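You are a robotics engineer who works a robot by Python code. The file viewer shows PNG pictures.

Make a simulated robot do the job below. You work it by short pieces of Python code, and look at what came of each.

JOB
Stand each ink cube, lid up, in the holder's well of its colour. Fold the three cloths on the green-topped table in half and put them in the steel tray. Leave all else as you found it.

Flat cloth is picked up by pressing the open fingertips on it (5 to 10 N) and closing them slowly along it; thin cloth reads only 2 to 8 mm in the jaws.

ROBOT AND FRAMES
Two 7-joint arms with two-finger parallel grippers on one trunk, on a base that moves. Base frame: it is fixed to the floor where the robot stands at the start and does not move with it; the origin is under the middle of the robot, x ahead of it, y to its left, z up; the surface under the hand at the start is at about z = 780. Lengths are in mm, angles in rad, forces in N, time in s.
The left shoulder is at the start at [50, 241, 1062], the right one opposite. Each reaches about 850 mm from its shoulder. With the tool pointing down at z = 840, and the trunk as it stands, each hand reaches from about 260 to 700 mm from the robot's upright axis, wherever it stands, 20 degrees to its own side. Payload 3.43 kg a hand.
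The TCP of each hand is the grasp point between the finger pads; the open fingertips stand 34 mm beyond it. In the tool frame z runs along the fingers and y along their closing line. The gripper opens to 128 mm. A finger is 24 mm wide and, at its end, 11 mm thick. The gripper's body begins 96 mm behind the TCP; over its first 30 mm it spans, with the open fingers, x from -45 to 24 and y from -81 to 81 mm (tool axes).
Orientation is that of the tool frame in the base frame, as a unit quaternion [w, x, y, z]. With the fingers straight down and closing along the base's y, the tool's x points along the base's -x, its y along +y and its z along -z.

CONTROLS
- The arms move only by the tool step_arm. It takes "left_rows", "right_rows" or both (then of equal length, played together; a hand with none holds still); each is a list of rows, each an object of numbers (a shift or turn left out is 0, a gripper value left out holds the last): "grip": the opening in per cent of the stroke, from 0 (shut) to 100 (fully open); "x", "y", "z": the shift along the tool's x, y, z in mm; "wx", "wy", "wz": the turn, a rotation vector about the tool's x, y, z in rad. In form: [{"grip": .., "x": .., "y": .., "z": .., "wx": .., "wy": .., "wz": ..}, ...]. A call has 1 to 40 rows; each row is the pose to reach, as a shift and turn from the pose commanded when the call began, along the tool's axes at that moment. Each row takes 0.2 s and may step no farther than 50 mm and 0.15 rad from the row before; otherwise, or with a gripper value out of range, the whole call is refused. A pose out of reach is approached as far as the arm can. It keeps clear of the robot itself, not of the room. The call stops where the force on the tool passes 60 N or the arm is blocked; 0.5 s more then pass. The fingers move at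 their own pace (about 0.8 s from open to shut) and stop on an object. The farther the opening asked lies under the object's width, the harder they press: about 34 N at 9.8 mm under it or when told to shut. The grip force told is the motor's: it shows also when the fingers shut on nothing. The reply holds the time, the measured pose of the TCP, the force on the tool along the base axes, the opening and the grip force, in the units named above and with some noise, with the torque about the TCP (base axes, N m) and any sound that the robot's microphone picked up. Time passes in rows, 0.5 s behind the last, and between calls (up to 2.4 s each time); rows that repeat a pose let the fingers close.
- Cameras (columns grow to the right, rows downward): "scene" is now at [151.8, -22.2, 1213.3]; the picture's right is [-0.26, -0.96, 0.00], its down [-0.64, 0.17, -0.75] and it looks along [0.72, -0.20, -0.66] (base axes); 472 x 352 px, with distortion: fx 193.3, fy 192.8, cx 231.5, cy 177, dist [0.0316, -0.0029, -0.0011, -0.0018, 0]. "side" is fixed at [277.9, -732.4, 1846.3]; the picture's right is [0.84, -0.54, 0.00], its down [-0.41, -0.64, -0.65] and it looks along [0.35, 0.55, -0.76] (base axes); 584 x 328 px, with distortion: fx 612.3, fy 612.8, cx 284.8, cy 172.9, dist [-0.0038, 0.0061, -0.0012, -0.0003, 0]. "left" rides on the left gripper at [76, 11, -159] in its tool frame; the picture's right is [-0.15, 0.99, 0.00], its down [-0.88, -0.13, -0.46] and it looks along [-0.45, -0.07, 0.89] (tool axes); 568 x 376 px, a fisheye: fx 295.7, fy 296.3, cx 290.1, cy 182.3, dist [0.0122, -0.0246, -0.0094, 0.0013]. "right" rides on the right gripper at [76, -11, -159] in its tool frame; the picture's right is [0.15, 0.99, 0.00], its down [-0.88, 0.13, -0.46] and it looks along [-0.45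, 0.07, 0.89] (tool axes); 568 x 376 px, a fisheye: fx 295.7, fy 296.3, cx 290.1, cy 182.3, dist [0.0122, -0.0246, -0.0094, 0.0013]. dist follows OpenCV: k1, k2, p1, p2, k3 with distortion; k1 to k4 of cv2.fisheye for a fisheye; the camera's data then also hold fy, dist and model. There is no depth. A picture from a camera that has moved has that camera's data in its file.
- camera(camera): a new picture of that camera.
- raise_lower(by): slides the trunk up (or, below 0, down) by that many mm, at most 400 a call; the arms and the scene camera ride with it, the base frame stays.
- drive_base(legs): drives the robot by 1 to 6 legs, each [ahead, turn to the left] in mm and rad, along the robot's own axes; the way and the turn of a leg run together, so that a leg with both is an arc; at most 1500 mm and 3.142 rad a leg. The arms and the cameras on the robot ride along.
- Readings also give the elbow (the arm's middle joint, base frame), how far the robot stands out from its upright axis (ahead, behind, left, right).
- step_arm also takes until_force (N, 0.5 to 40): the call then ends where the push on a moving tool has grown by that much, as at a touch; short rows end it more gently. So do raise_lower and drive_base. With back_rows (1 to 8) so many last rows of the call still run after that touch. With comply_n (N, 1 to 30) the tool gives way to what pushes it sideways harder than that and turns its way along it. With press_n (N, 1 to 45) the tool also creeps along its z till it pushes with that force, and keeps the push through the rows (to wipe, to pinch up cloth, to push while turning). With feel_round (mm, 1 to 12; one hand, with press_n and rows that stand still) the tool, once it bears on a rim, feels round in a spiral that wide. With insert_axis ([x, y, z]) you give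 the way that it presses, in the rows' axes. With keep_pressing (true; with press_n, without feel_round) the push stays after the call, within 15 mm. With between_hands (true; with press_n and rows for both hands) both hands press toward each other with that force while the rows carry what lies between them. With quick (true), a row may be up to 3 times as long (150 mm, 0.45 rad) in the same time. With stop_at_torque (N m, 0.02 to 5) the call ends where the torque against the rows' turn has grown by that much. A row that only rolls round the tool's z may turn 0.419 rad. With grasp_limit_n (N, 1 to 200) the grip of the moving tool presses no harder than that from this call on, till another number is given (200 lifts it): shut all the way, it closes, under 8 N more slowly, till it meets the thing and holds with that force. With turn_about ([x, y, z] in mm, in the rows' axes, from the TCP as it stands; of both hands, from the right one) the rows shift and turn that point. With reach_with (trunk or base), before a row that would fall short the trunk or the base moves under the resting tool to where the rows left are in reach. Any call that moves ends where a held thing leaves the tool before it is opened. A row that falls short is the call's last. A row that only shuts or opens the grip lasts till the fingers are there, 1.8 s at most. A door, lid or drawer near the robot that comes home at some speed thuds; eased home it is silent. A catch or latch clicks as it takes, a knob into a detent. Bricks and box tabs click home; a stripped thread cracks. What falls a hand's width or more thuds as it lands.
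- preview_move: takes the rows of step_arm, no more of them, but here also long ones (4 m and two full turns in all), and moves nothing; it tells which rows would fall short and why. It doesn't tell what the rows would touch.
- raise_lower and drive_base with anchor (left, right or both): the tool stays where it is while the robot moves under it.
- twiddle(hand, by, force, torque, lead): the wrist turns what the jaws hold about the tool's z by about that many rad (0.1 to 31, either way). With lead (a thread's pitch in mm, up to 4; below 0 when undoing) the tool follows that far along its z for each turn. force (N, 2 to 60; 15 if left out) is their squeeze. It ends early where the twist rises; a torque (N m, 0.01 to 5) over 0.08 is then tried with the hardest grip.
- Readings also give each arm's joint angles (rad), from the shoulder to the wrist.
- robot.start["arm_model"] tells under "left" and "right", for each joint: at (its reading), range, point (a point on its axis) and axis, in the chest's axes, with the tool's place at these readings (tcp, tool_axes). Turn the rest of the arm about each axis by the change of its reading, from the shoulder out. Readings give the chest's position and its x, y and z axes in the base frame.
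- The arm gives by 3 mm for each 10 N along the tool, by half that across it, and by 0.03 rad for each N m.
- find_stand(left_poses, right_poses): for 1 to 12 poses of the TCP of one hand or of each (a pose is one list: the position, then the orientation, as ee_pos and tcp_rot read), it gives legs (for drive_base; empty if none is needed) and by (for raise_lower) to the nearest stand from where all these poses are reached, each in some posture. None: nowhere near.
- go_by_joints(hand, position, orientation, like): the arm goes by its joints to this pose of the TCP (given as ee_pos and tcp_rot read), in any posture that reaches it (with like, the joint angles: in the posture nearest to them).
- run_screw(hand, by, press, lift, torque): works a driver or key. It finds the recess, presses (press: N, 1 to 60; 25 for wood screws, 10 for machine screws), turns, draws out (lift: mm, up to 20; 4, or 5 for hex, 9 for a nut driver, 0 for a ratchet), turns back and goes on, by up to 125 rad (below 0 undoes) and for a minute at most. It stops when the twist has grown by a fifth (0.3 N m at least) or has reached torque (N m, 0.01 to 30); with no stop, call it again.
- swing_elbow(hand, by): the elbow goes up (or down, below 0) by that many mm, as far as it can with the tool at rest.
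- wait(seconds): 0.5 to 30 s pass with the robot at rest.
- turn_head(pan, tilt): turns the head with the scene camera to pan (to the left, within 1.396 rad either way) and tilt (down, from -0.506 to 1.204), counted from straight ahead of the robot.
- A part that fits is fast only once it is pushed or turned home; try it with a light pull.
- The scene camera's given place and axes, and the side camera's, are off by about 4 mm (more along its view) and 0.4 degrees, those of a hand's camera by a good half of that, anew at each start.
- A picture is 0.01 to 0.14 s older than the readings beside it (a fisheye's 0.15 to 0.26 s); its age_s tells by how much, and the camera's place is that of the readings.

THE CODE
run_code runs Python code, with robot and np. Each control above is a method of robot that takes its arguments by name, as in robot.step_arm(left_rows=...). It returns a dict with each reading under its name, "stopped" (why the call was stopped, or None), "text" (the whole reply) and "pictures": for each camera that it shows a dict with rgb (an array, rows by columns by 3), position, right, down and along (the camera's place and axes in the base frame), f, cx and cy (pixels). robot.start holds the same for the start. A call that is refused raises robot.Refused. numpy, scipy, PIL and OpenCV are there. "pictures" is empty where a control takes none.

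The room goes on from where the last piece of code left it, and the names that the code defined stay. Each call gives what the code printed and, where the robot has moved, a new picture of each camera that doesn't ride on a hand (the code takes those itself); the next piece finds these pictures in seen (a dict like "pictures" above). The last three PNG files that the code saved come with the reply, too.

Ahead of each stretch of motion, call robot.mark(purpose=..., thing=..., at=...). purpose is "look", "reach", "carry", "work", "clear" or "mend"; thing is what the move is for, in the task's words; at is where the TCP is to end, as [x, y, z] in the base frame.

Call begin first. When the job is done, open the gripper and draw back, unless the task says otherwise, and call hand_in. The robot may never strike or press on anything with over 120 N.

Request:
begin()

```text
The code runs in /workdir/runs/start0.
time: 0.0
left_ee_pos: [477.3, 120.1, 1021.9]
left_tcp_rot: [0.001, -0.001, 1.0, 0.0]
left_ft_force: [0.0, 0.0, 0.0]
left_torque: [0.0, 0.0, 0.0]
left_gripper_width: 127.9
left_gripper_force: 0.1
left_joint angles: [2.11, 0.445, -1.733, 1.438, -1.101, 1.71, -2.154]
left_elbow: [299.0, 357.0, 1207.0]
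right_ee_pos: [423.9, -323.7, 949.3]
right_tcp_rot: [-0.001, 0.0, 1.0, 0.0]
right_ft_force: [0.0, 0.0, 0.0]
right_torque: [0.0, 0.0, 0.0]
right_gripper_width: 127.9
right_gripper_force: 0.1
right_joint angles: [2.108, 1.091, -1.845, 1.834, -1.281, 1.709, -2.41]
right_elbow: [191.0, -507.0, 1139.0]
trunk travel left (down, up): [-233.0, 168.0]
robot x, y, heading: [-2.5, 0.6, 0.001]
stands out: [520.0, 280.0, 420.0, 570.0]
chest position: [-0.0, 0.0, 1061.5]
chest axes: [[1.0, 0.0, 0.0], [0.0, 1.0, 0.0], [0.0, 0.0, 1.0]]
head pan, tilt: [-0.265, 0.726]
at 0 s; pictures: scene, side
```

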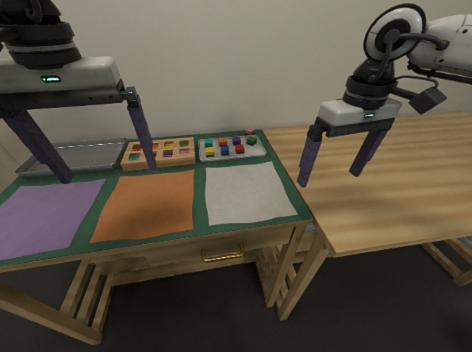

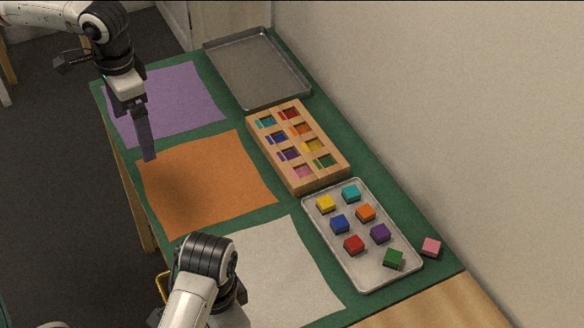

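```python
import numpy as np, cv2, json
from PIL import Image
print(robot.start.keys())
print(robot.start['text'] if 'text' in robot.start else '')
P={}
for c in ['scene','side','left','right']:
    r=robot.camera(camera=c)
    P[c]=r['pictures'][c]
    print(c,{k:v for k,v in P[c].items() if k!='rgb'})
def save(p,name,s=3,box=None):
    im=Image.fromarray(p['rgb'] if isinstance(p,dict) else p)
    if box: im=im.crop(box)
    im=im.resize((int(im.width*s),int(im.height*s)),Image.LANCZOS); im.save(name)
save(P['side'],'side.png',5,(230,80,480,310))
save(P['left'],'left.png',2.5)
save(P['right'],'right.png',2.5)
print(robot.start['arm_model'])
```

```text
dict_keys(['stopped', 'text', 'time', 'left_ee_pos', 'left_tcp_rot', 'left_ft_force', 'left_torque', 'left_gripper_width', 'left_gripper_force', 'left_joint angles', 'left_elbow', 'right_ee_pos', 'right_tcp_rot', 'right_ft_force', 'right_torque', 'right_gripper_width', 'right_gripper_force', 'right_joint angles', 'right_elbow', 'trunk travel left (down, up)', 'robot x, y, heading', 'stands out', 'chest position', 'chest axes', 'head pan, tilt', 'pictures', 'arm_model'])
time: 0.0
left_ee_pos: [477.3, 120.1, 1021.9]
left_tcp_rot: [0.001, -0.001, 1.0, 0.0]
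left_ft_force: [0.0, 0.0, 0.0]
left_torque: [0.0, 0.0, 0.0]
left_gripper_width: 127.9
left_gripper_force: 0.1
left_joint angles: [2.11, 0.445, -1.733, 1.438, -1.101, 1.71, -2.154]
left_elbow: [299.0, 357.0, 1207.0]
right_ee_pos: [423.9, -323.7, 949.3]
right_tcp_rot: [-0.001, 0.0, 1.0, 0.0]
right_ft_force: [0.0, 0.0, 0.0]
right_torque: [0.0, 0.0, 0.0]
right_gripper_width: 127.9
right_gripper_force: 0.1
right_joint angles: [2.108, 1.091, -1.845, 1.834, -1.281, 1.709, -2.41]
right_elbow: [191.0, -507.0, 1139.0]
trunk travel left (down, up): [-233.0, 168.0]
robot x, y, heading: [-2.5, 0.6, 0.001]
stands out: [520.0, 280.0, 420.0, 570.0]
chest position: [-0.0, 0.0, 1061.5]
chest axes: [[1.0, 0.0, 0.0], [0.0, 1.0, 0.0], [0.0, 0.0, 1.0]]
head pan, tilt: [-0.265, 0.726]
scene {'position': array([ 151.8,  -22.2, 1213.3]), 'right': array([-0.2622, -0.965 ,  0.    ]), 'down': array([-0.6408,  0.1741, -0.7477]), 'along': array([ 0.7216, -0.196 , -0.664 ]), 'f': 193.3, 'cx': 231.5, 'cy': 177.0, 'fy': 192.8, 'dist': array([ 0.0316, -0.0029, -0.0011, -0.0018,  0.    ]), 'model': 'radial', 'age_s': 0.106}
side {'position': array([ 277.9, -732.4, 1846.3]), 'right': array([ 0.844 , -0.5364,  0.    ]), 'down': array([-0.4071, -0.6405, -0.6512]), 'along': array([ 0.3493,  0.5496, -0.7589]), 'f': 612.3, 'cx': 284.8, 'cy': 172.9, 'fy': 612.8, 'dist': array([-0.0038,  0.0061, -0.0012, -0.0003,  0.    ]), 'model': 'radial', 'age_s': 0.134}
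left {'position': array([ 399.8,  131.6, 1181.8]), 'right': array([ 1.467e-01,  9.892e-01, -5.000e-04]), 'down': array([ 0.8799, -0.1303,  0.4569]), 'along': array([ 0.4519, -0.0675, -0.8895]), 'f': 295.7, 'cx': 290.1, 'cy': 182.3, 'fy': 296.3, 'dist': array([ 0.0122, -0.0246, -0.0094,  0.0013]), 'model': 'fisheye', 'age_s': 0.211}
right {'position': array([ 347.6, -335. , 1108.2]), 'right': array([-1.443e-01,  9.895e-01, -6.000e-04]), 'down': array([0.8813, 0.1288, 0.4545]), 'along': array([ 0.4498,  0.065 , -0.8907]), 'f': 295.7, 'cx': 290.1, 'cy': 182.3, 'fy': 296.3, 'dist': array([ 0.0122, -0.0246, -0.0094,  0.0013]), 'model': 'fisheye', 'age_s': 0.221}
{'left': {'at': [2.1108, 0.44541, -1.73398, 1.43815, -1.1006, 1.71077, -2.15426], 'range': [[-1.15192, 2.96706], [-0.40143, 2.56563], [-2.56563, 2.56563], [0.03491, 2.51327], [-2.86234, 2.86234], [-2.00713, 2.00713], [-3.00197, 3.00197]], 'point': [[50.0, 176.8, 0.0], [50.0, 241.2, 0.0], [122.0, 281.2, 43.2], [298.9, 356.9, 145.4], [365.5, 288.5, 167.8], [477.0, 120.1, 196.4], [477.1, 120.1, 141.4]], 'axis': [[0.0, -1.0, 0.0], [-0.5141, 0.0, 0.8577], [-0.774, -0.4308, -0.464], [0.4473, 0.1466, -0.8823], [-0.5465, 0.8257, -0.1399], [0.8338, 0.552, 0.0009], [-0.001, -0.0002, 1.0]], 'slides': [False, False, False, False, False, False, False], 'tcp': [477.3, 120.1, -39.6], 'tool_axes': [[-1.0, -0.0013, -0.001], [-0.0013, 1.0, 0.0002], [0.001, 0.0002, -1.0]]}, 'right': {'at': [2.10801, 1.09013, -1.84481, 1.83417, -1.28142, 1.70798, -2.41082], 'range': [[-1.15192, 2.96706], [-0.40143, 2.56563], [-2.56563, 2.56563], [0.03491, 2.51327], [-2.86234, 2.86234], [-2.00713, 2.00713], [-3.00197, 3.00197]], 'point': [[50.0, -176.7, 0.0], [50.0, -241.1, 0.0], [86.9, -323.6, 22.0], [190.6, -507.1, 77.4], [273.7, -458.5, 96.1], [424.3,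 -323.7, 123.8], [424.2, -323.7, 68.8]], 'axis': [[0.0, -1.0, 0.0], [0.5117, 0.0, -0.8592], [0.3972, -0.8867, 0.2366], [-0.2865, 0.1251, 0.9499], [0.7383, 0.6606, 0.1357], [-0.6669, 0.7451, 0.0011], [-0.0015, 0.0002, -1.0]], 'slides': [False, False, False, False, False, False, False], 'tcp': [423.9, -323.7, -112.2], 'tool_axes': [[-1.0, 0.0007, 0.0015], [0.0007, 1.0, 0.0002], [-0.0015, 0.0002, -1.0]]}}
at 0 s; pictures: side.png, left.png, right.png
```

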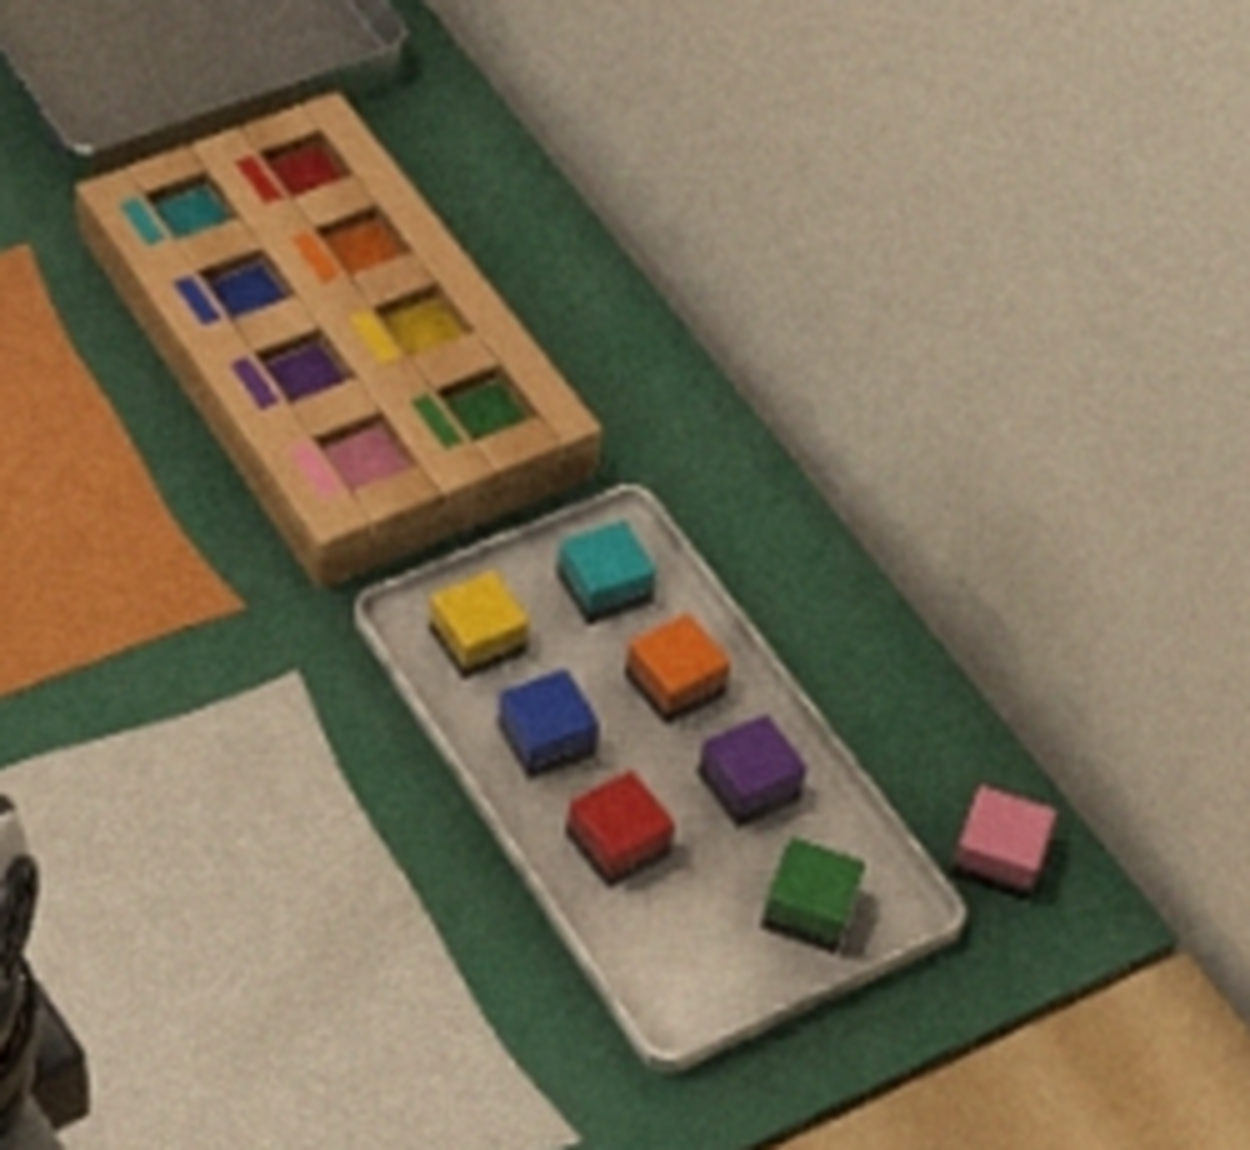

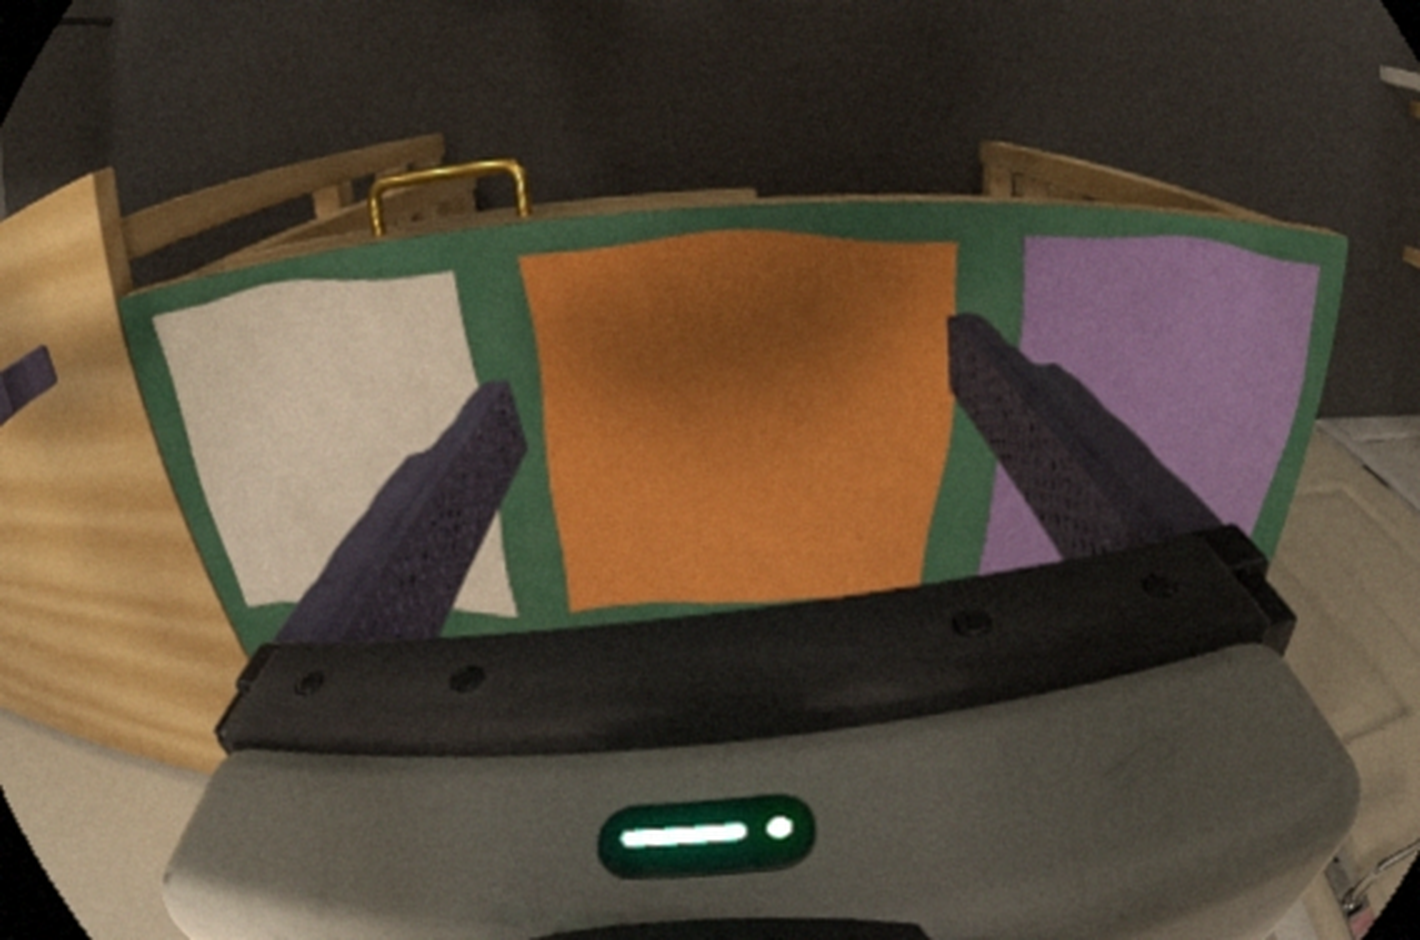

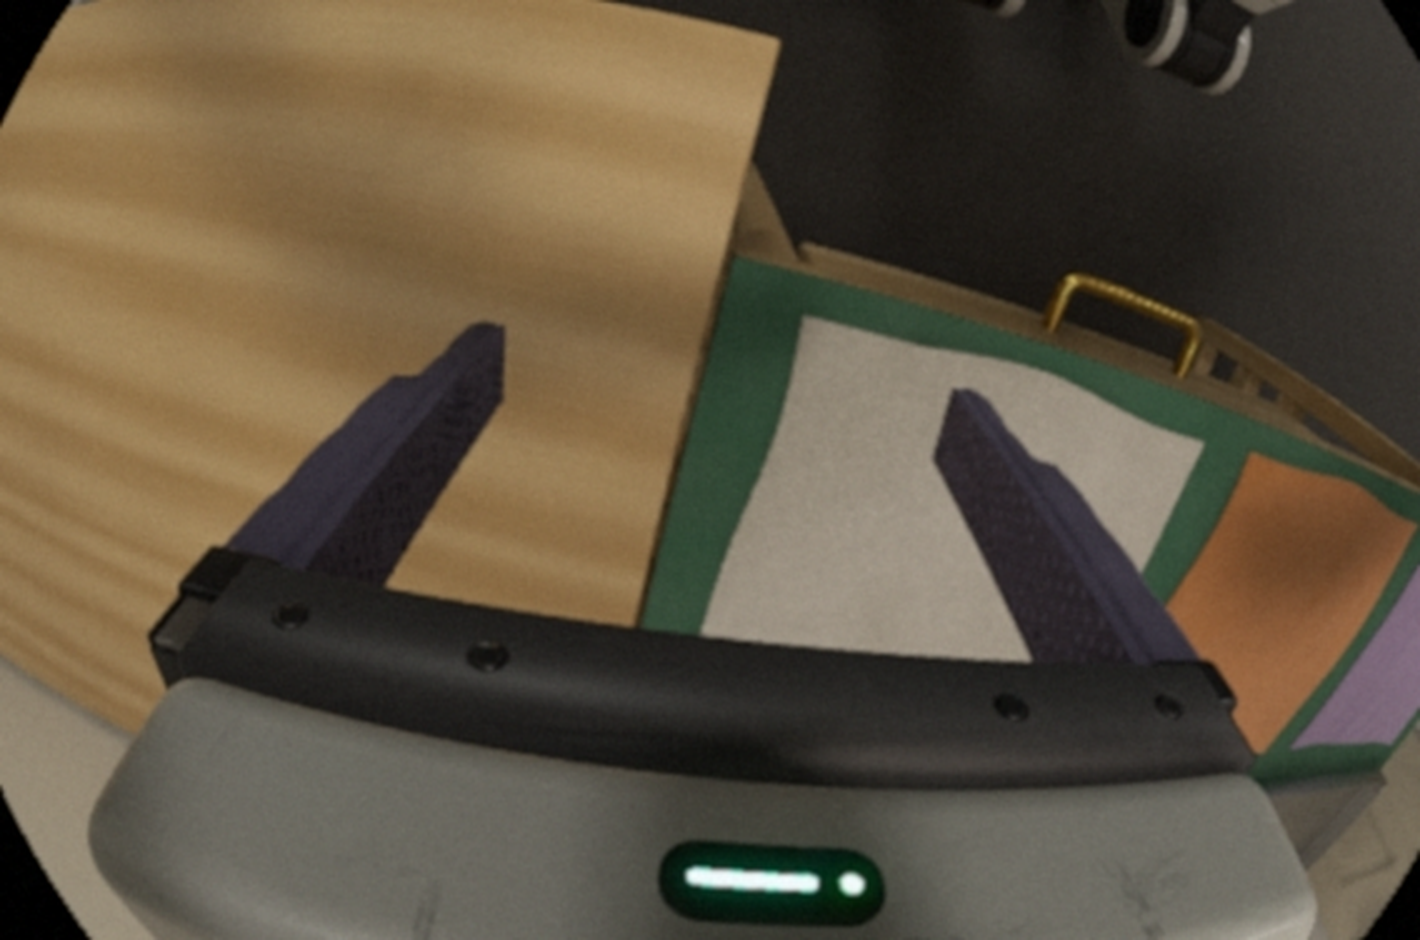

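```python
from scipy.spatial.transform import Rotation as Rot
def Kmat(p): return np.array([[p['f'],0,p['cx']],[0,p.get('fy',p['f']),p['cy']],[0,0,1.]])
def Rm(p):
    M=np.array([p['right'],p['down'],p['along']],float)
    u,s,vt=np.linalg.svd(M); return u@vt
def proj(p,X):
    X=np.asarray(X,float); sh=X.shape[:-1]; X=X.reshape(-1,3)
    c=(X-p['position'])@Rm(p).T
    d=p['dist']
    if p['model']=='fisheye':
        r=np.hypot(c[:,0],c[:,1]); th=np.arctan2(r,c[:,2])
        td=th*(1+d[0]*th**2+d[1]*th**4+d[2]*th**6+d[3]*th**8)
        x=c[:,0]/np.maximum(r,1e-9)*td; y=c[:,1]/np.maximum(r,1e-9)*td
        bad=th>1.3
    else:
        a=c[:,0]/c[:,2]; b=c[:,1]/c[:,2]; r2=a*a+b*b
        k=1+d[0]*r2+d[1]*r2**2+d[4]*r2**3
        x=a*k+2*d[2]*a*b+d[3]*(r2+2*a*a); y=b*k+d[2]*(r2+2*b*b)+2*d[3]*a*b
        bad=(c[:,2]<=0)|(r2>6)
    uv=np.stack([p['f']*x+p['cx'],p['fy']*y+p['cy']],-1); uv[bad]=-1000
    return uv.reshape(sh+(2,))
def ray(p,uv):
    uv=np.asarray(uv,float).reshape(-1,1,2)
    if p['model']=='fisheye': n=cv2.fisheye.undistortPoints(uv,Kmat(p),np.array(p['dist'][:4],float))
    else: n=cv2.undistortPointsIter(uv,Kmat(p),np.array(p['dist'],float),None,None,(3,50,1e-9))
    n=n.reshape(-1,2); d=np.c_[n,np.ones(len(n))]@Rm(p)
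    return d/np.linalg.norm(d,axis=1)[:,None]
def onz(p,uv,z):
    d=ray(p,uv); t=(z-p['position'][2])/d[:,2]
    return p['position']+d*t[:,None]
def tri(obs):
    A=np.zeros((3,3));b=np.zeros(3);L=[]
    for p,uv in obs:
        d=ray(p,uv)[0]; M=np.eye(3)-np.outer(d,d); A+=M; b+=M@p['position']; L.append((M,p['position']))
    X=np.linalg.solve(A,b); return X,[round(float(np.linalg.norm(M@(X-o))),1) for M,o in L]
def shot(c,n=6):
    ps=[robot.camera(camera=c)['pictures'][c] for i in range(n)]
    p=dict(ps[-1]); p['rgb']=np.mean([q['rgb'].astype(float) for q in ps],0).round().astype(np.uint8)
    p['position']=np.mean([q['position'] for q in ps],0)
    return p
def top(p,z,xr,yr,s=1.5,grid=50,name=None):
    # up = +x, left = +y
    xs=xr[1]-(np.arange(int((xr[1]-xr[0])*s))+.5)/s; ys=yr[1]-(np.arange(int((yr[1]-yr[0])*s))+.5)/s
    X,Y=np.meshgrid(xs,ys,indexing='ij')
    uv=proj(p,np.stack([X,Y,np.full_like(X,z)],-1)).astype(np.float32)
    im=cv2.remap(p['rgb'],uv[...,0],uv[...,1],cv2.INTER_CUBIC)
    if grid:
        o=im.copy()
        for x in range(int(np.ceil(xr[0]/grid)*grid),int(xr[1]),grid):
            r=int((xr[1]-x)*s); cv2.line(o,(0,r),(im.shape[1],r),(255,255,255),1)
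        for y in range(int(np.ceil(yr[0]/grid)*grid),int(yr[1]),grid):
            c=int((yr[1]-y)*s); cv2.line(o,(c,0),(c,im.shape[0]),(255,255,255),1)
        im=cv2.addWeighted(im,.75,o,.25,0)
        for x in range(int(np.ceil(xr[0]/grid)*grid),int(xr[1]),grid):
            cv2.putText(im,str(x),(2,int((xr[1]-x)*s)-2),0,.4,(255,255,0),1)
        for y in range(int(np.ceil(yr[0]/grid)*grid),int(yr[1]),grid):
            cv2.putText(im,str(y),(int((yr[1]-y)*s)+2,12),0,.4,(255,255,0),1)
    if name: Image.fromarray(im).save(name)
    return im
for c in P: P[c]=shot(c,10)
P0=dict(P)
top(P['side'],780,(330,950),(-350,700),1.4,name='t_side.png')
top(P['scene'],780,(330,950),(-350,700),1.4,name='t_scene.png')
top(P['left'],780,(330,950),(-350,700),1.4,name='t_left.png');
```

```text
at 0 s; pictures: t_side.png, t_scene.png, t_left.png
```

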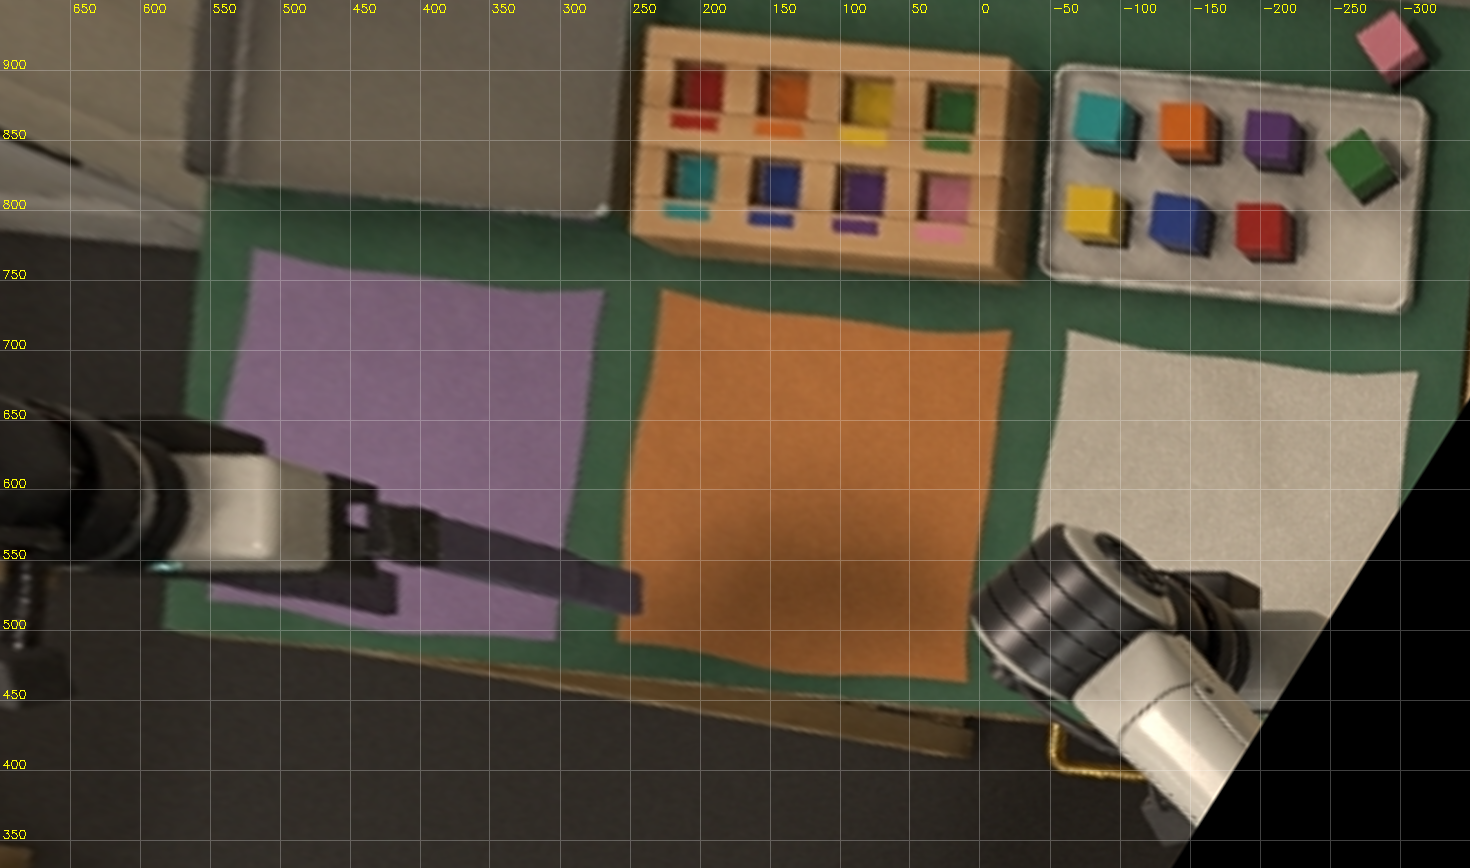

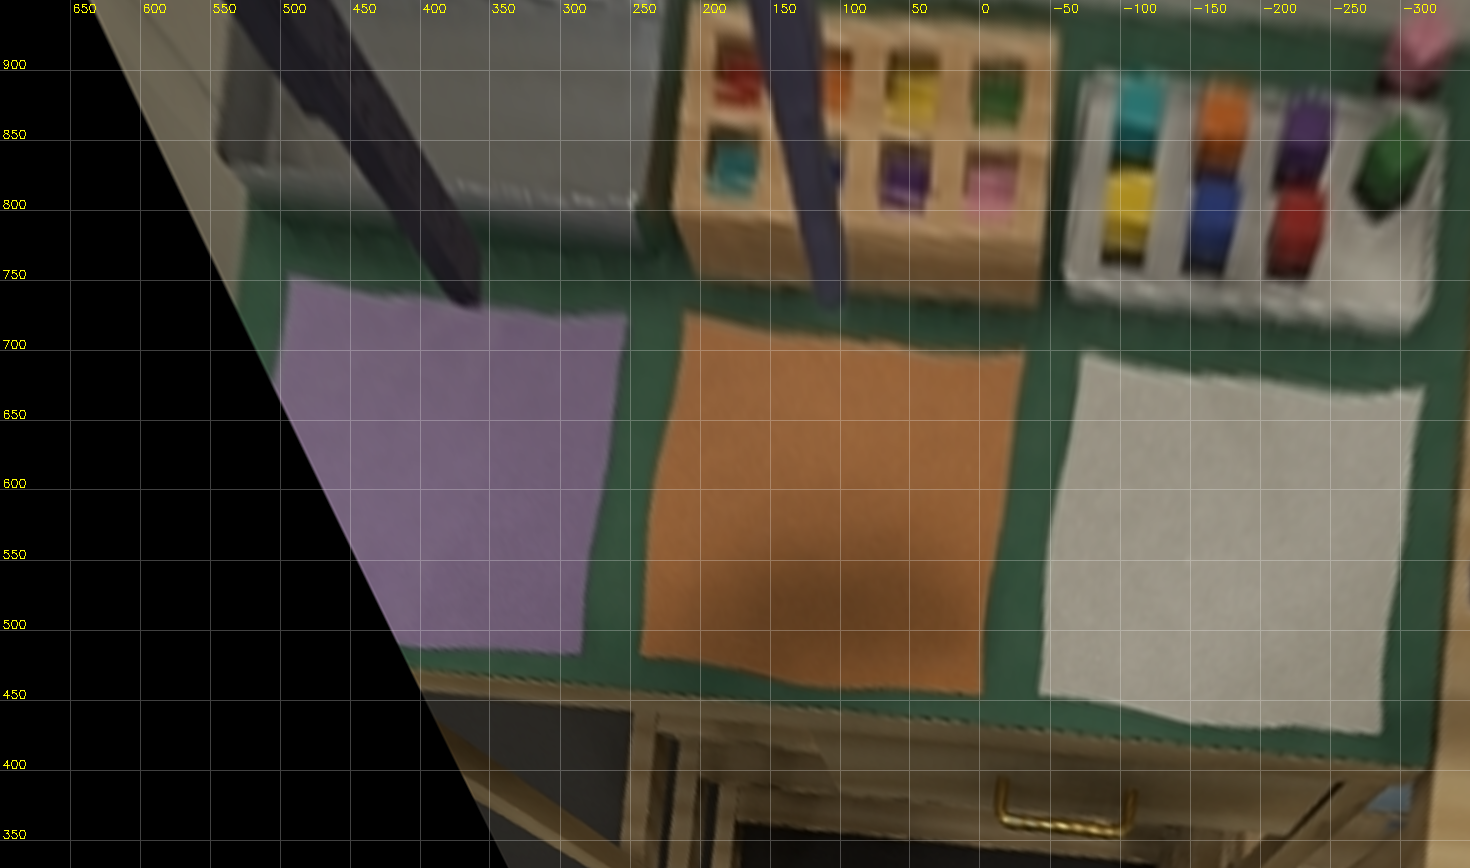

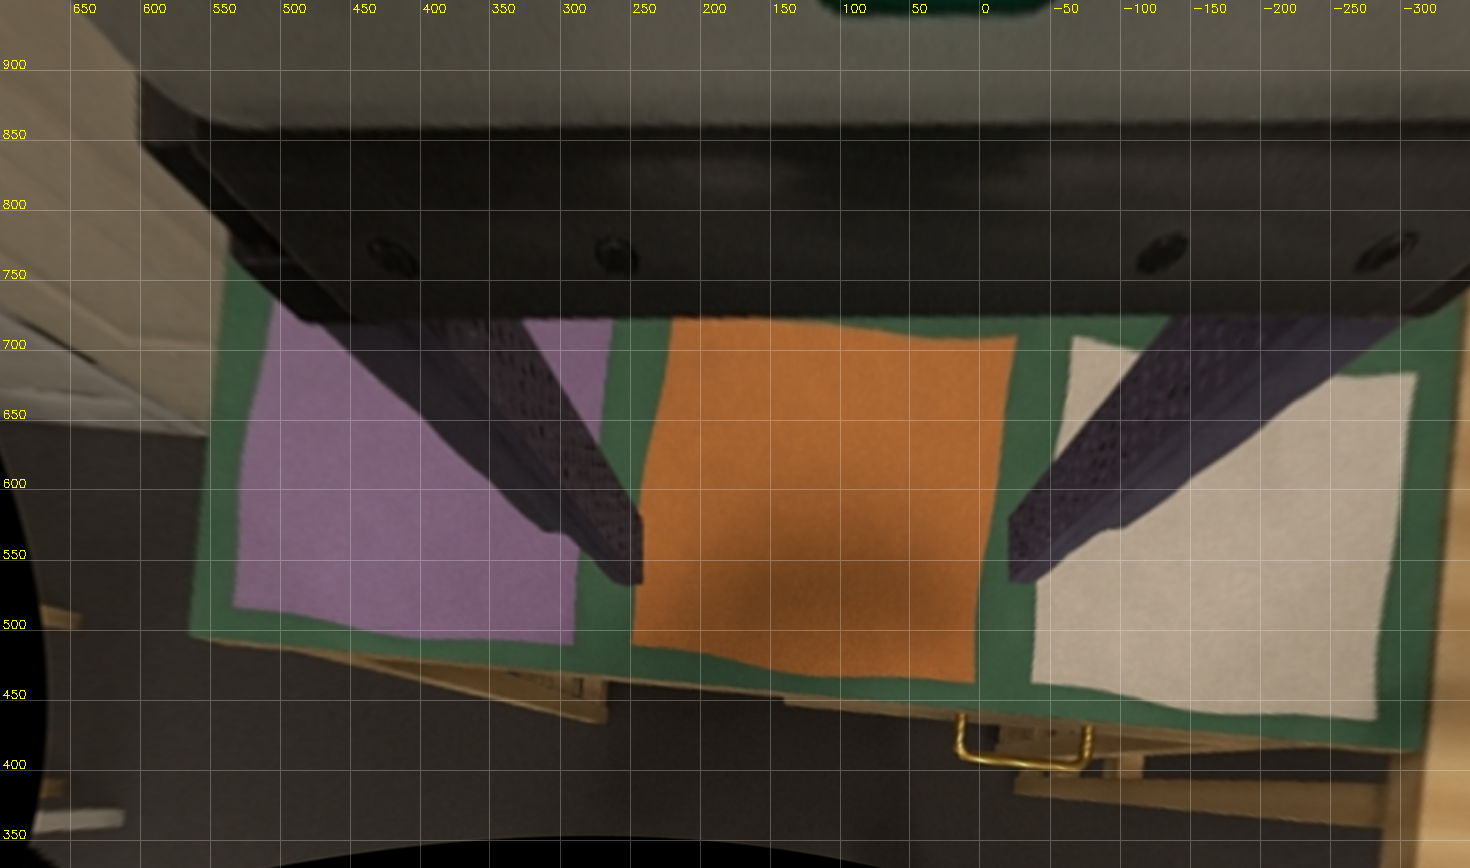

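```python
def gam(a,g=0.6): return (255*(a/255.)**g).astype(np.uint8)
save(gam(P['scene']['rgb']),'a.png',3.2)
save(gam(P['side']['rgb']),'b.png',2.6)
save(gam(P['right']['rgb'],0.5),'c.png',2.6)
print(onz(P['right'],[[470,15],[400,2]],100), ray(P['right'],[[470,15]]))
```

```text
[[ 78.01043953 294.4699752  100.        ]
 [128.17719849   7.36081938 100.        ]] [[-0.22119971  0.51648355 -0.8272336 ]]
at 0 s; pictures: a.png, b.png, c.png
```

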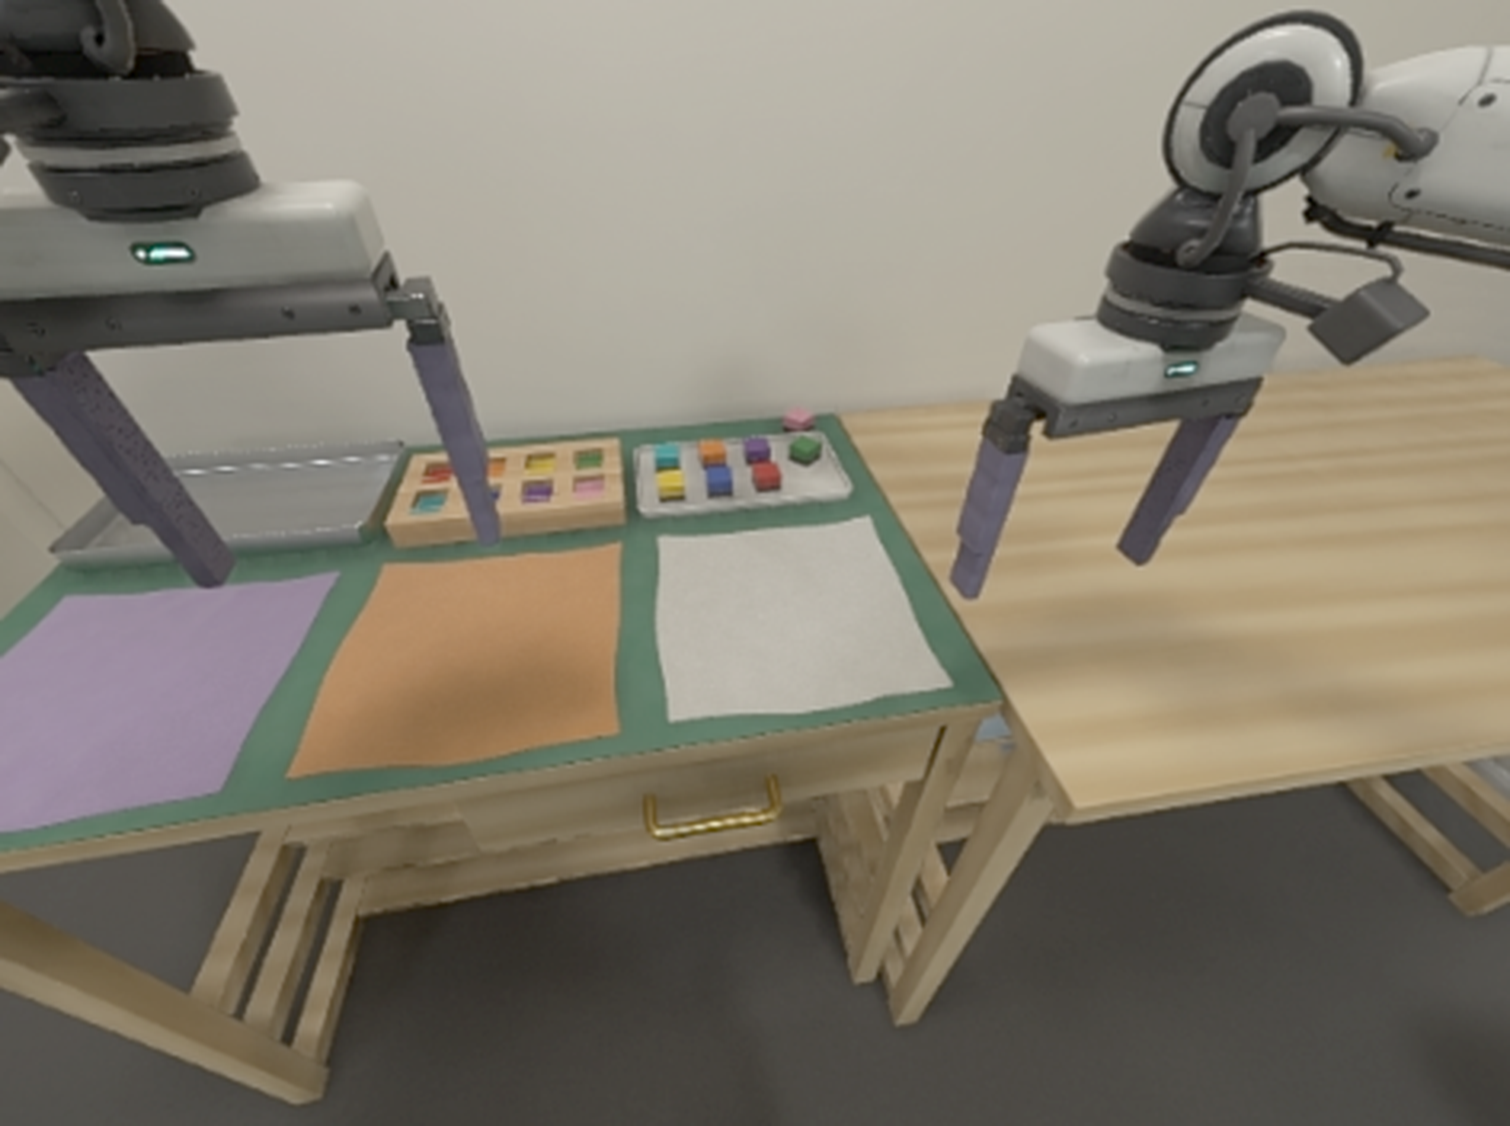

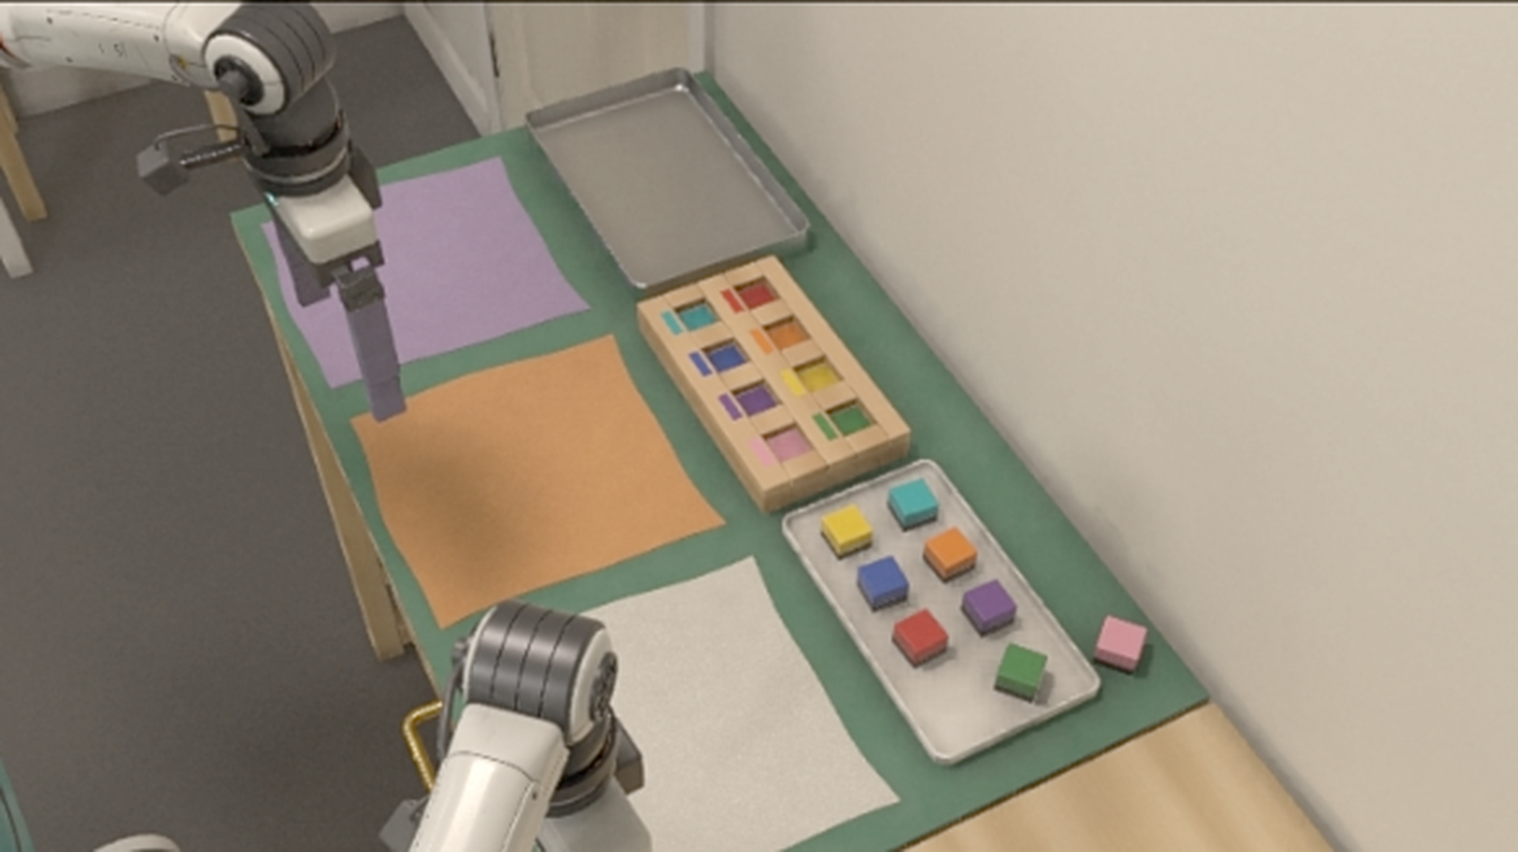

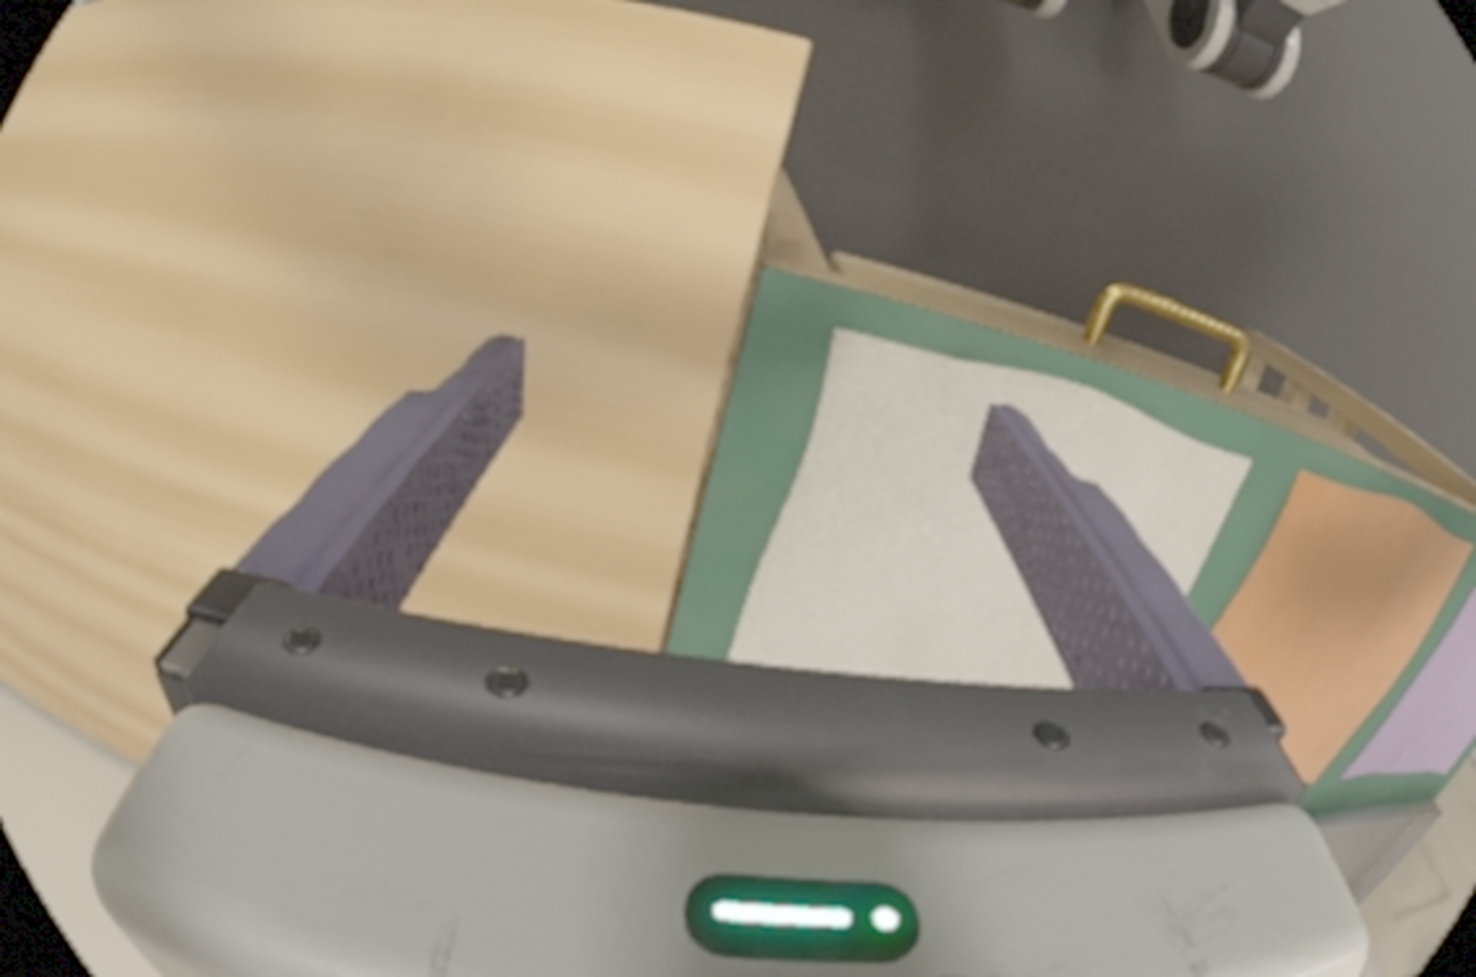

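```python
def pick(p,z,xy): return proj(p,[xy[0],xy[1],z])
def t2w(c,r,xr=(330,950),yr=(-350,700),s=1.4): return (xr[1]-(r+.5)/s, yr[1]-(c+.5)/s)
pts={
'o_fl':dict(side=(662,289),scene=(684,312)),
'o_fr':dict(side=(1011,331),scene=(1026,351),left=(1017,336)),
'o_nl':dict(side=(617,641),scene=(640,656),left=(633,645)),
'o_nr':dict(side=(967,682),scene=(982,695),left=(975,683)),
'w_fl':dict(side=(1068,330),scene=(1081,351),left=(1073,336)),
'w_fr':dict(side=(1418,371),scene=(1425,386),left=(1416,373)),
'w_nl':dict(scene=(1039,695),left=(1031,682)),
'w_nr':dict(scene=(1382,734),left=(1377,721)),
'p_fl':dict(side=(253,248),scene=(289,274)),
'p_fr':dict(side=(604,290),scene=(627,315)),
'p_nl':dict(side=(208,600),left=(232,607)),
'p_nr':dict(side=(556,640),scene=(581,654),left=(574,645)),
}
OBS={}
for k,d in pts.items():
    OBS[k]={c:pick(P[c],780,t2w(*v)) for c,v in d.items()}
OBS['w_nr']['right']=np.array([833,328])/2.6-.5
OBS['w_nl']['right']=np.array([1252,459])/2.6-.5
OBS['o_nr']['right']=np.array([1299,470])/2.6-.5
for k,d in OBS.items():
    X,e=tri([(P[c],uv) for c,uv in d.items()]); print(k,X.round(1),e,list(d))
# colour blobs
cols=['yellow','teal','blue','orange','red','purple','green','pink']
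sd={'yellow':(847,522),'teal':(913,497),'blue':(882,576),'orange':(950,547),'red':(920,630),'purple':(989,601),'green':(1021,666),'pink':(1121,638)}
sc={'yellow':(670,477),'teal':(666,449),'blue':(718,474),'orange':(712,446),'red':(766,470),'purple':(757,444),'green':(805,443),'pink':(799,415)}
for k in cols:
    X,e=tri([(P['side'],np.array(sd[k])/2.6-.5),(P['scene'],np.array(sc[k])/3.2-.5)]); print(k,X.round(1),e)
for a,b in [((639,304),(387,520)),((777,256),(409,453)),((910,432),(620,438)),((764,493),(624,503))]:
    X,e=tri([(P['side'],np.array(a)/2.6-.5),(P['scene'],np.array(b)/3.2-.5)]); print('holder',X.round(1),e)
for a,b in [((526,117),(52,549)),((683,68),(168,456)),((809,226),(405,443)),((640,289),(366,527))]:
    X,e=tri([(P['side'],np.array(a)/2.6-.5),(P['scene'],np.array(b)/3.2-.5)]); print('steel',X.round(1),e)
print('legs',onz(P['scene'],np.array([[320,1100],[865,980],[905,1025],[360,918],[815,840]])/3.2,0).round())
print('handle',tri([(P['scene'],np.array([655,832])/3.2-.5),(P['right'],np.array([1242,342])/2.6-.5),(P['left'],np.array([517,163])/2.5-.5)]))
print('wood corner',tri([(P['scene'],np.array([1073,808])/3.2-.5),(P['right'],np.array([811,42])/2.6-.5),(P['left'],np.array([95,175])/2.5-.5)]))
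print('back',onz(P['side'],np.array([[706,70],[1208,700]])/2.6,775).round())
```

```text
o_fl [740.7 220.7 776.2] [7.3, 7.3] ['side', 'scene']
o_fr [709.8 -28.2 778.3] [6.3, 7.5, 1.3] ['side', 'scene', 'left']
o_nl [487.9 248.7 780.6] [7.6, 7.1, 1.6] ['side', 'scene', 'left']
o_nr [461.6   2.4 778.2] [6.4, 7.1, 0.5, 4.0] ['side', 'scene', 'left', 'right']
w_fl [710.4 -68.4 777.9] [6.3, 7.3, 1.0] ['side', 'scene', 'left']
w_fr [ 682.8 -316.2  777.7] [4.2, 6.5, 2.7] ['side', 'scene', 'left']
w_nl [462.4 -40.2 774.1] [5.0, 1.3, 4.0] ['scene', 'left', 'right']
w_nr [ 434.  -289.4  774.6] [5.1, 1.1, 4.2] ['scene', 'left', 'right']
p_fl [773.3 515.2 772.3] [8.3, 8.3] ['side', 'scene']
p_fr [741.  263.7 774.3] [7.4, 7.4] ['side', 'scene']
p_nl [505.4 485.7 831.3] [4.2, 4.2] ['side', 'left']
p_nr [488.3 290.7 781.5] [7.9, 6.9, 1.6] ['side', 'scene', 'left']
yellow [782.9 -98.8 806.7] [6.9, 6.9]
teal [ 845.5 -105.8  807.1] [5.8, 5.8]
blue [ 776.6 -156.8  804.5] [6.1, 6.1]
orange [ 839.7 -164.1  806.2] [6.2, 6.2]
red [ 770.8 -215.4  804.4] [6.5, 6.5]
purple [ 834.1 -222.4  803.7] [6.5, 6.5]
green [ 817.4 -283.1  804.4] [5.4, 5.4]
pink [ 901.9 -303.7  799.3] [6.5, 6.5]
holder [764.  206.9 815.4] [7.2, 7.2]
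holder [913.4 202.8 807.7] [5.0, 5.0]
holder [882.4 -51.4 811.8] [7.6, 7.6]
holder [740.3 -38.6 809.6] [7.3, 7.3]
steel [811.8 523.  803.5] [7.3, 7.3]
steel [985.6 488.5 809.8] [14.8, 14.8]
steel [964.1 220.9 800.4] [10.9, 10.9]
steel [781.8 236.8 799.5] [8.4, 8.4]
legs [[ 487.  526.    0.]
 [ 408. -308.    0.]
 [ 335. -344.    0.]
 [ 736.  518.    0.]
 [ 649. -309.    0.]]
handle (array([412.74802481, -11.95138676, 693.21249683]), [4.7, 4.5, 1.6])
wood corner (array([ 312.41415852, -319.1145031 ,  768.84202478]), [4.4, 2.8, 2.7])
back [[1037.  534.  775.]
 [ 941. -370.  775.]]
at 0 s; pictures: none, as the robot has not moved
```

```python
YAW=-0.097
def Rtool(yaw,lean=0.,roll=0.):
    # fingers down, closing along base y turned by yaw; lean>0: fingertips point ahead
    R0=np.diag([-1.,1,-1])
    return Rot.from_euler('z',yaw).as_matrix()@Rot.from_euler('y',-lean).as_matrix()@Rot.from_euler('x',roll).as_matrix()@R0
def quat(R):
    q=Rot.from_matrix(R).as_quat(); return [float(q[3]),float(q[0]),float(q[1]),float(q[2])]
def q2R(q): return Rot.from_quat([q[1],q[2],q[3],q[0]]).as_matrix()
def pose(p,R): return [float(v) for v in p]+quat(R)
print(Rtool(0,0.3)[:,2])
for lean in [0,0.26,0.4]:
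    R=Rtool(YAW,lean)
    pts_=[(783,-93,825),(846,-100,825),(820,-277,825),(902,-297,825),(875,175,850),(858,0,850),(815,180,850)]
    for name,ps in [('all',pts_),('nopink',pts_[:3]+pts_[4:])]:
        r=robot.find_stand(right_poses=[pose(p,R) for p in ps]); print(lean,name,r['text'] if isinstance(r,dict) and 'text' in r else r)
    r=robot.find_stand(left_poses=[pose((880,480,830),R),pose((930,475,830),R)],right_poses=[pose((860,270,830),R),pose((910,265,830),R)]); print(lean,'tray',r['text'] if isinstance(r,dict) and 'text' in r else r)
```

```text
[ 0.29552021  0.         -0.95533649]
0 all legs: [[0.0, 0.321], [237.2, 0.0], [0.0, 0.726]]
by: 0.0
0 nopink legs: [[0.0, 0.321], [237.2, 0.0], [0.0, 0.726]]
by: 0.0
0 tray legs: None
by: None
0.26 all legs: [[0.0, 0.588], [270.4, 0.0], [0.0, -0.065]]
by: 0.0
0.26 nopink legs: [[0.0, 0.644], [375.0, 0.0], [0.0, -0.644]]
by: 0.0
0.26 tray legs: [[0.0, 0.785], [424.3, 0.0], [0.0, -0.785]]
by: 0.0
0.4 all legs: [[0.0, 0.588], [270.4, 0.0], [0.0, -0.065]]
by: 0.0
0.4 nopink legs: [[0.0, 0.644], [375.0, 0.0], [0.0, -0.644]]
by: 0.0
0.4 tray legs: [[0.0, 0.785], [424.3, 0.0], [0.0, -0.785]]
by: 0.0
at 0 s; pictures: scene, side
```

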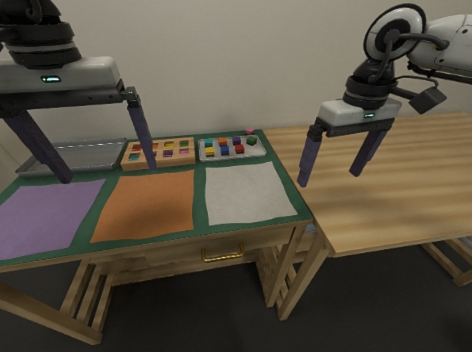

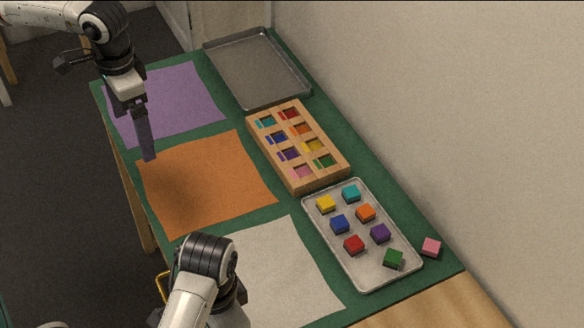

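```python
robot.mark(purpose='look',thing='the green-topped table',at=robot.start['right_ee_pos'])
r=robot.turn_head(pan=0.0,tilt=1.0); print(r['text'])
S1=shot('scene',10)
save(gam(S1['rgb']),'a.png',3.2)
top(S1,780,(330,1050),(-400,700),1.3,name='b.png');
```

```text
time: 1.2
left_ee_pos: [477.3, 120.1, 1021.9]
left_tcp_rot: [0.001, -0.001, 1.0, 0.0]
left_ft_force: [0.0, 0.0, 0.0]
left_torque: [0.0, -0.01, 0.01]
left_gripper_width: 127.9
left_gripper_force: 0.0
left_joint angles: [2.11, 0.445, -1.733, 1.438, -1.101, 1.71, -2.154]
left_elbow: [299.0, 357.0, 1207.0]
right_ee_pos: [423.9, -323.7, 949.3]
right_tcp_rot: [-0.001, 0.0, 1.0, 0.0]
right_ft_force: [0.0, -0.1, 0.0]
right_torque: [0.01, 0.0, 0.0]
right_gripper_width: 127.9
right_gripper_force: 0.2
right_joint angles: [2.108, 1.091, -1.845, 1.834, -1.281, 1.709, -2.41]
right_elbow: [191.0, -507.0, 1139.0]
trunk travel left (down, up): [-233.0, 168.0]
robot x, y, heading: [-2.5, 0.6, 0.001]
stands out: [520.0, 280.0, 420.0, 570.0]
chest position: [-0.0, 0.0, 1061.5]
chest axes: [[1.0, 0.0, 0.0], [0.0, 1.0, 0.0], [0.0, 0.0, 1.0]]
head pan, tilt: [0.0, 1.0]
at 1 s; pictures: scene, side, a.png, b.png
```

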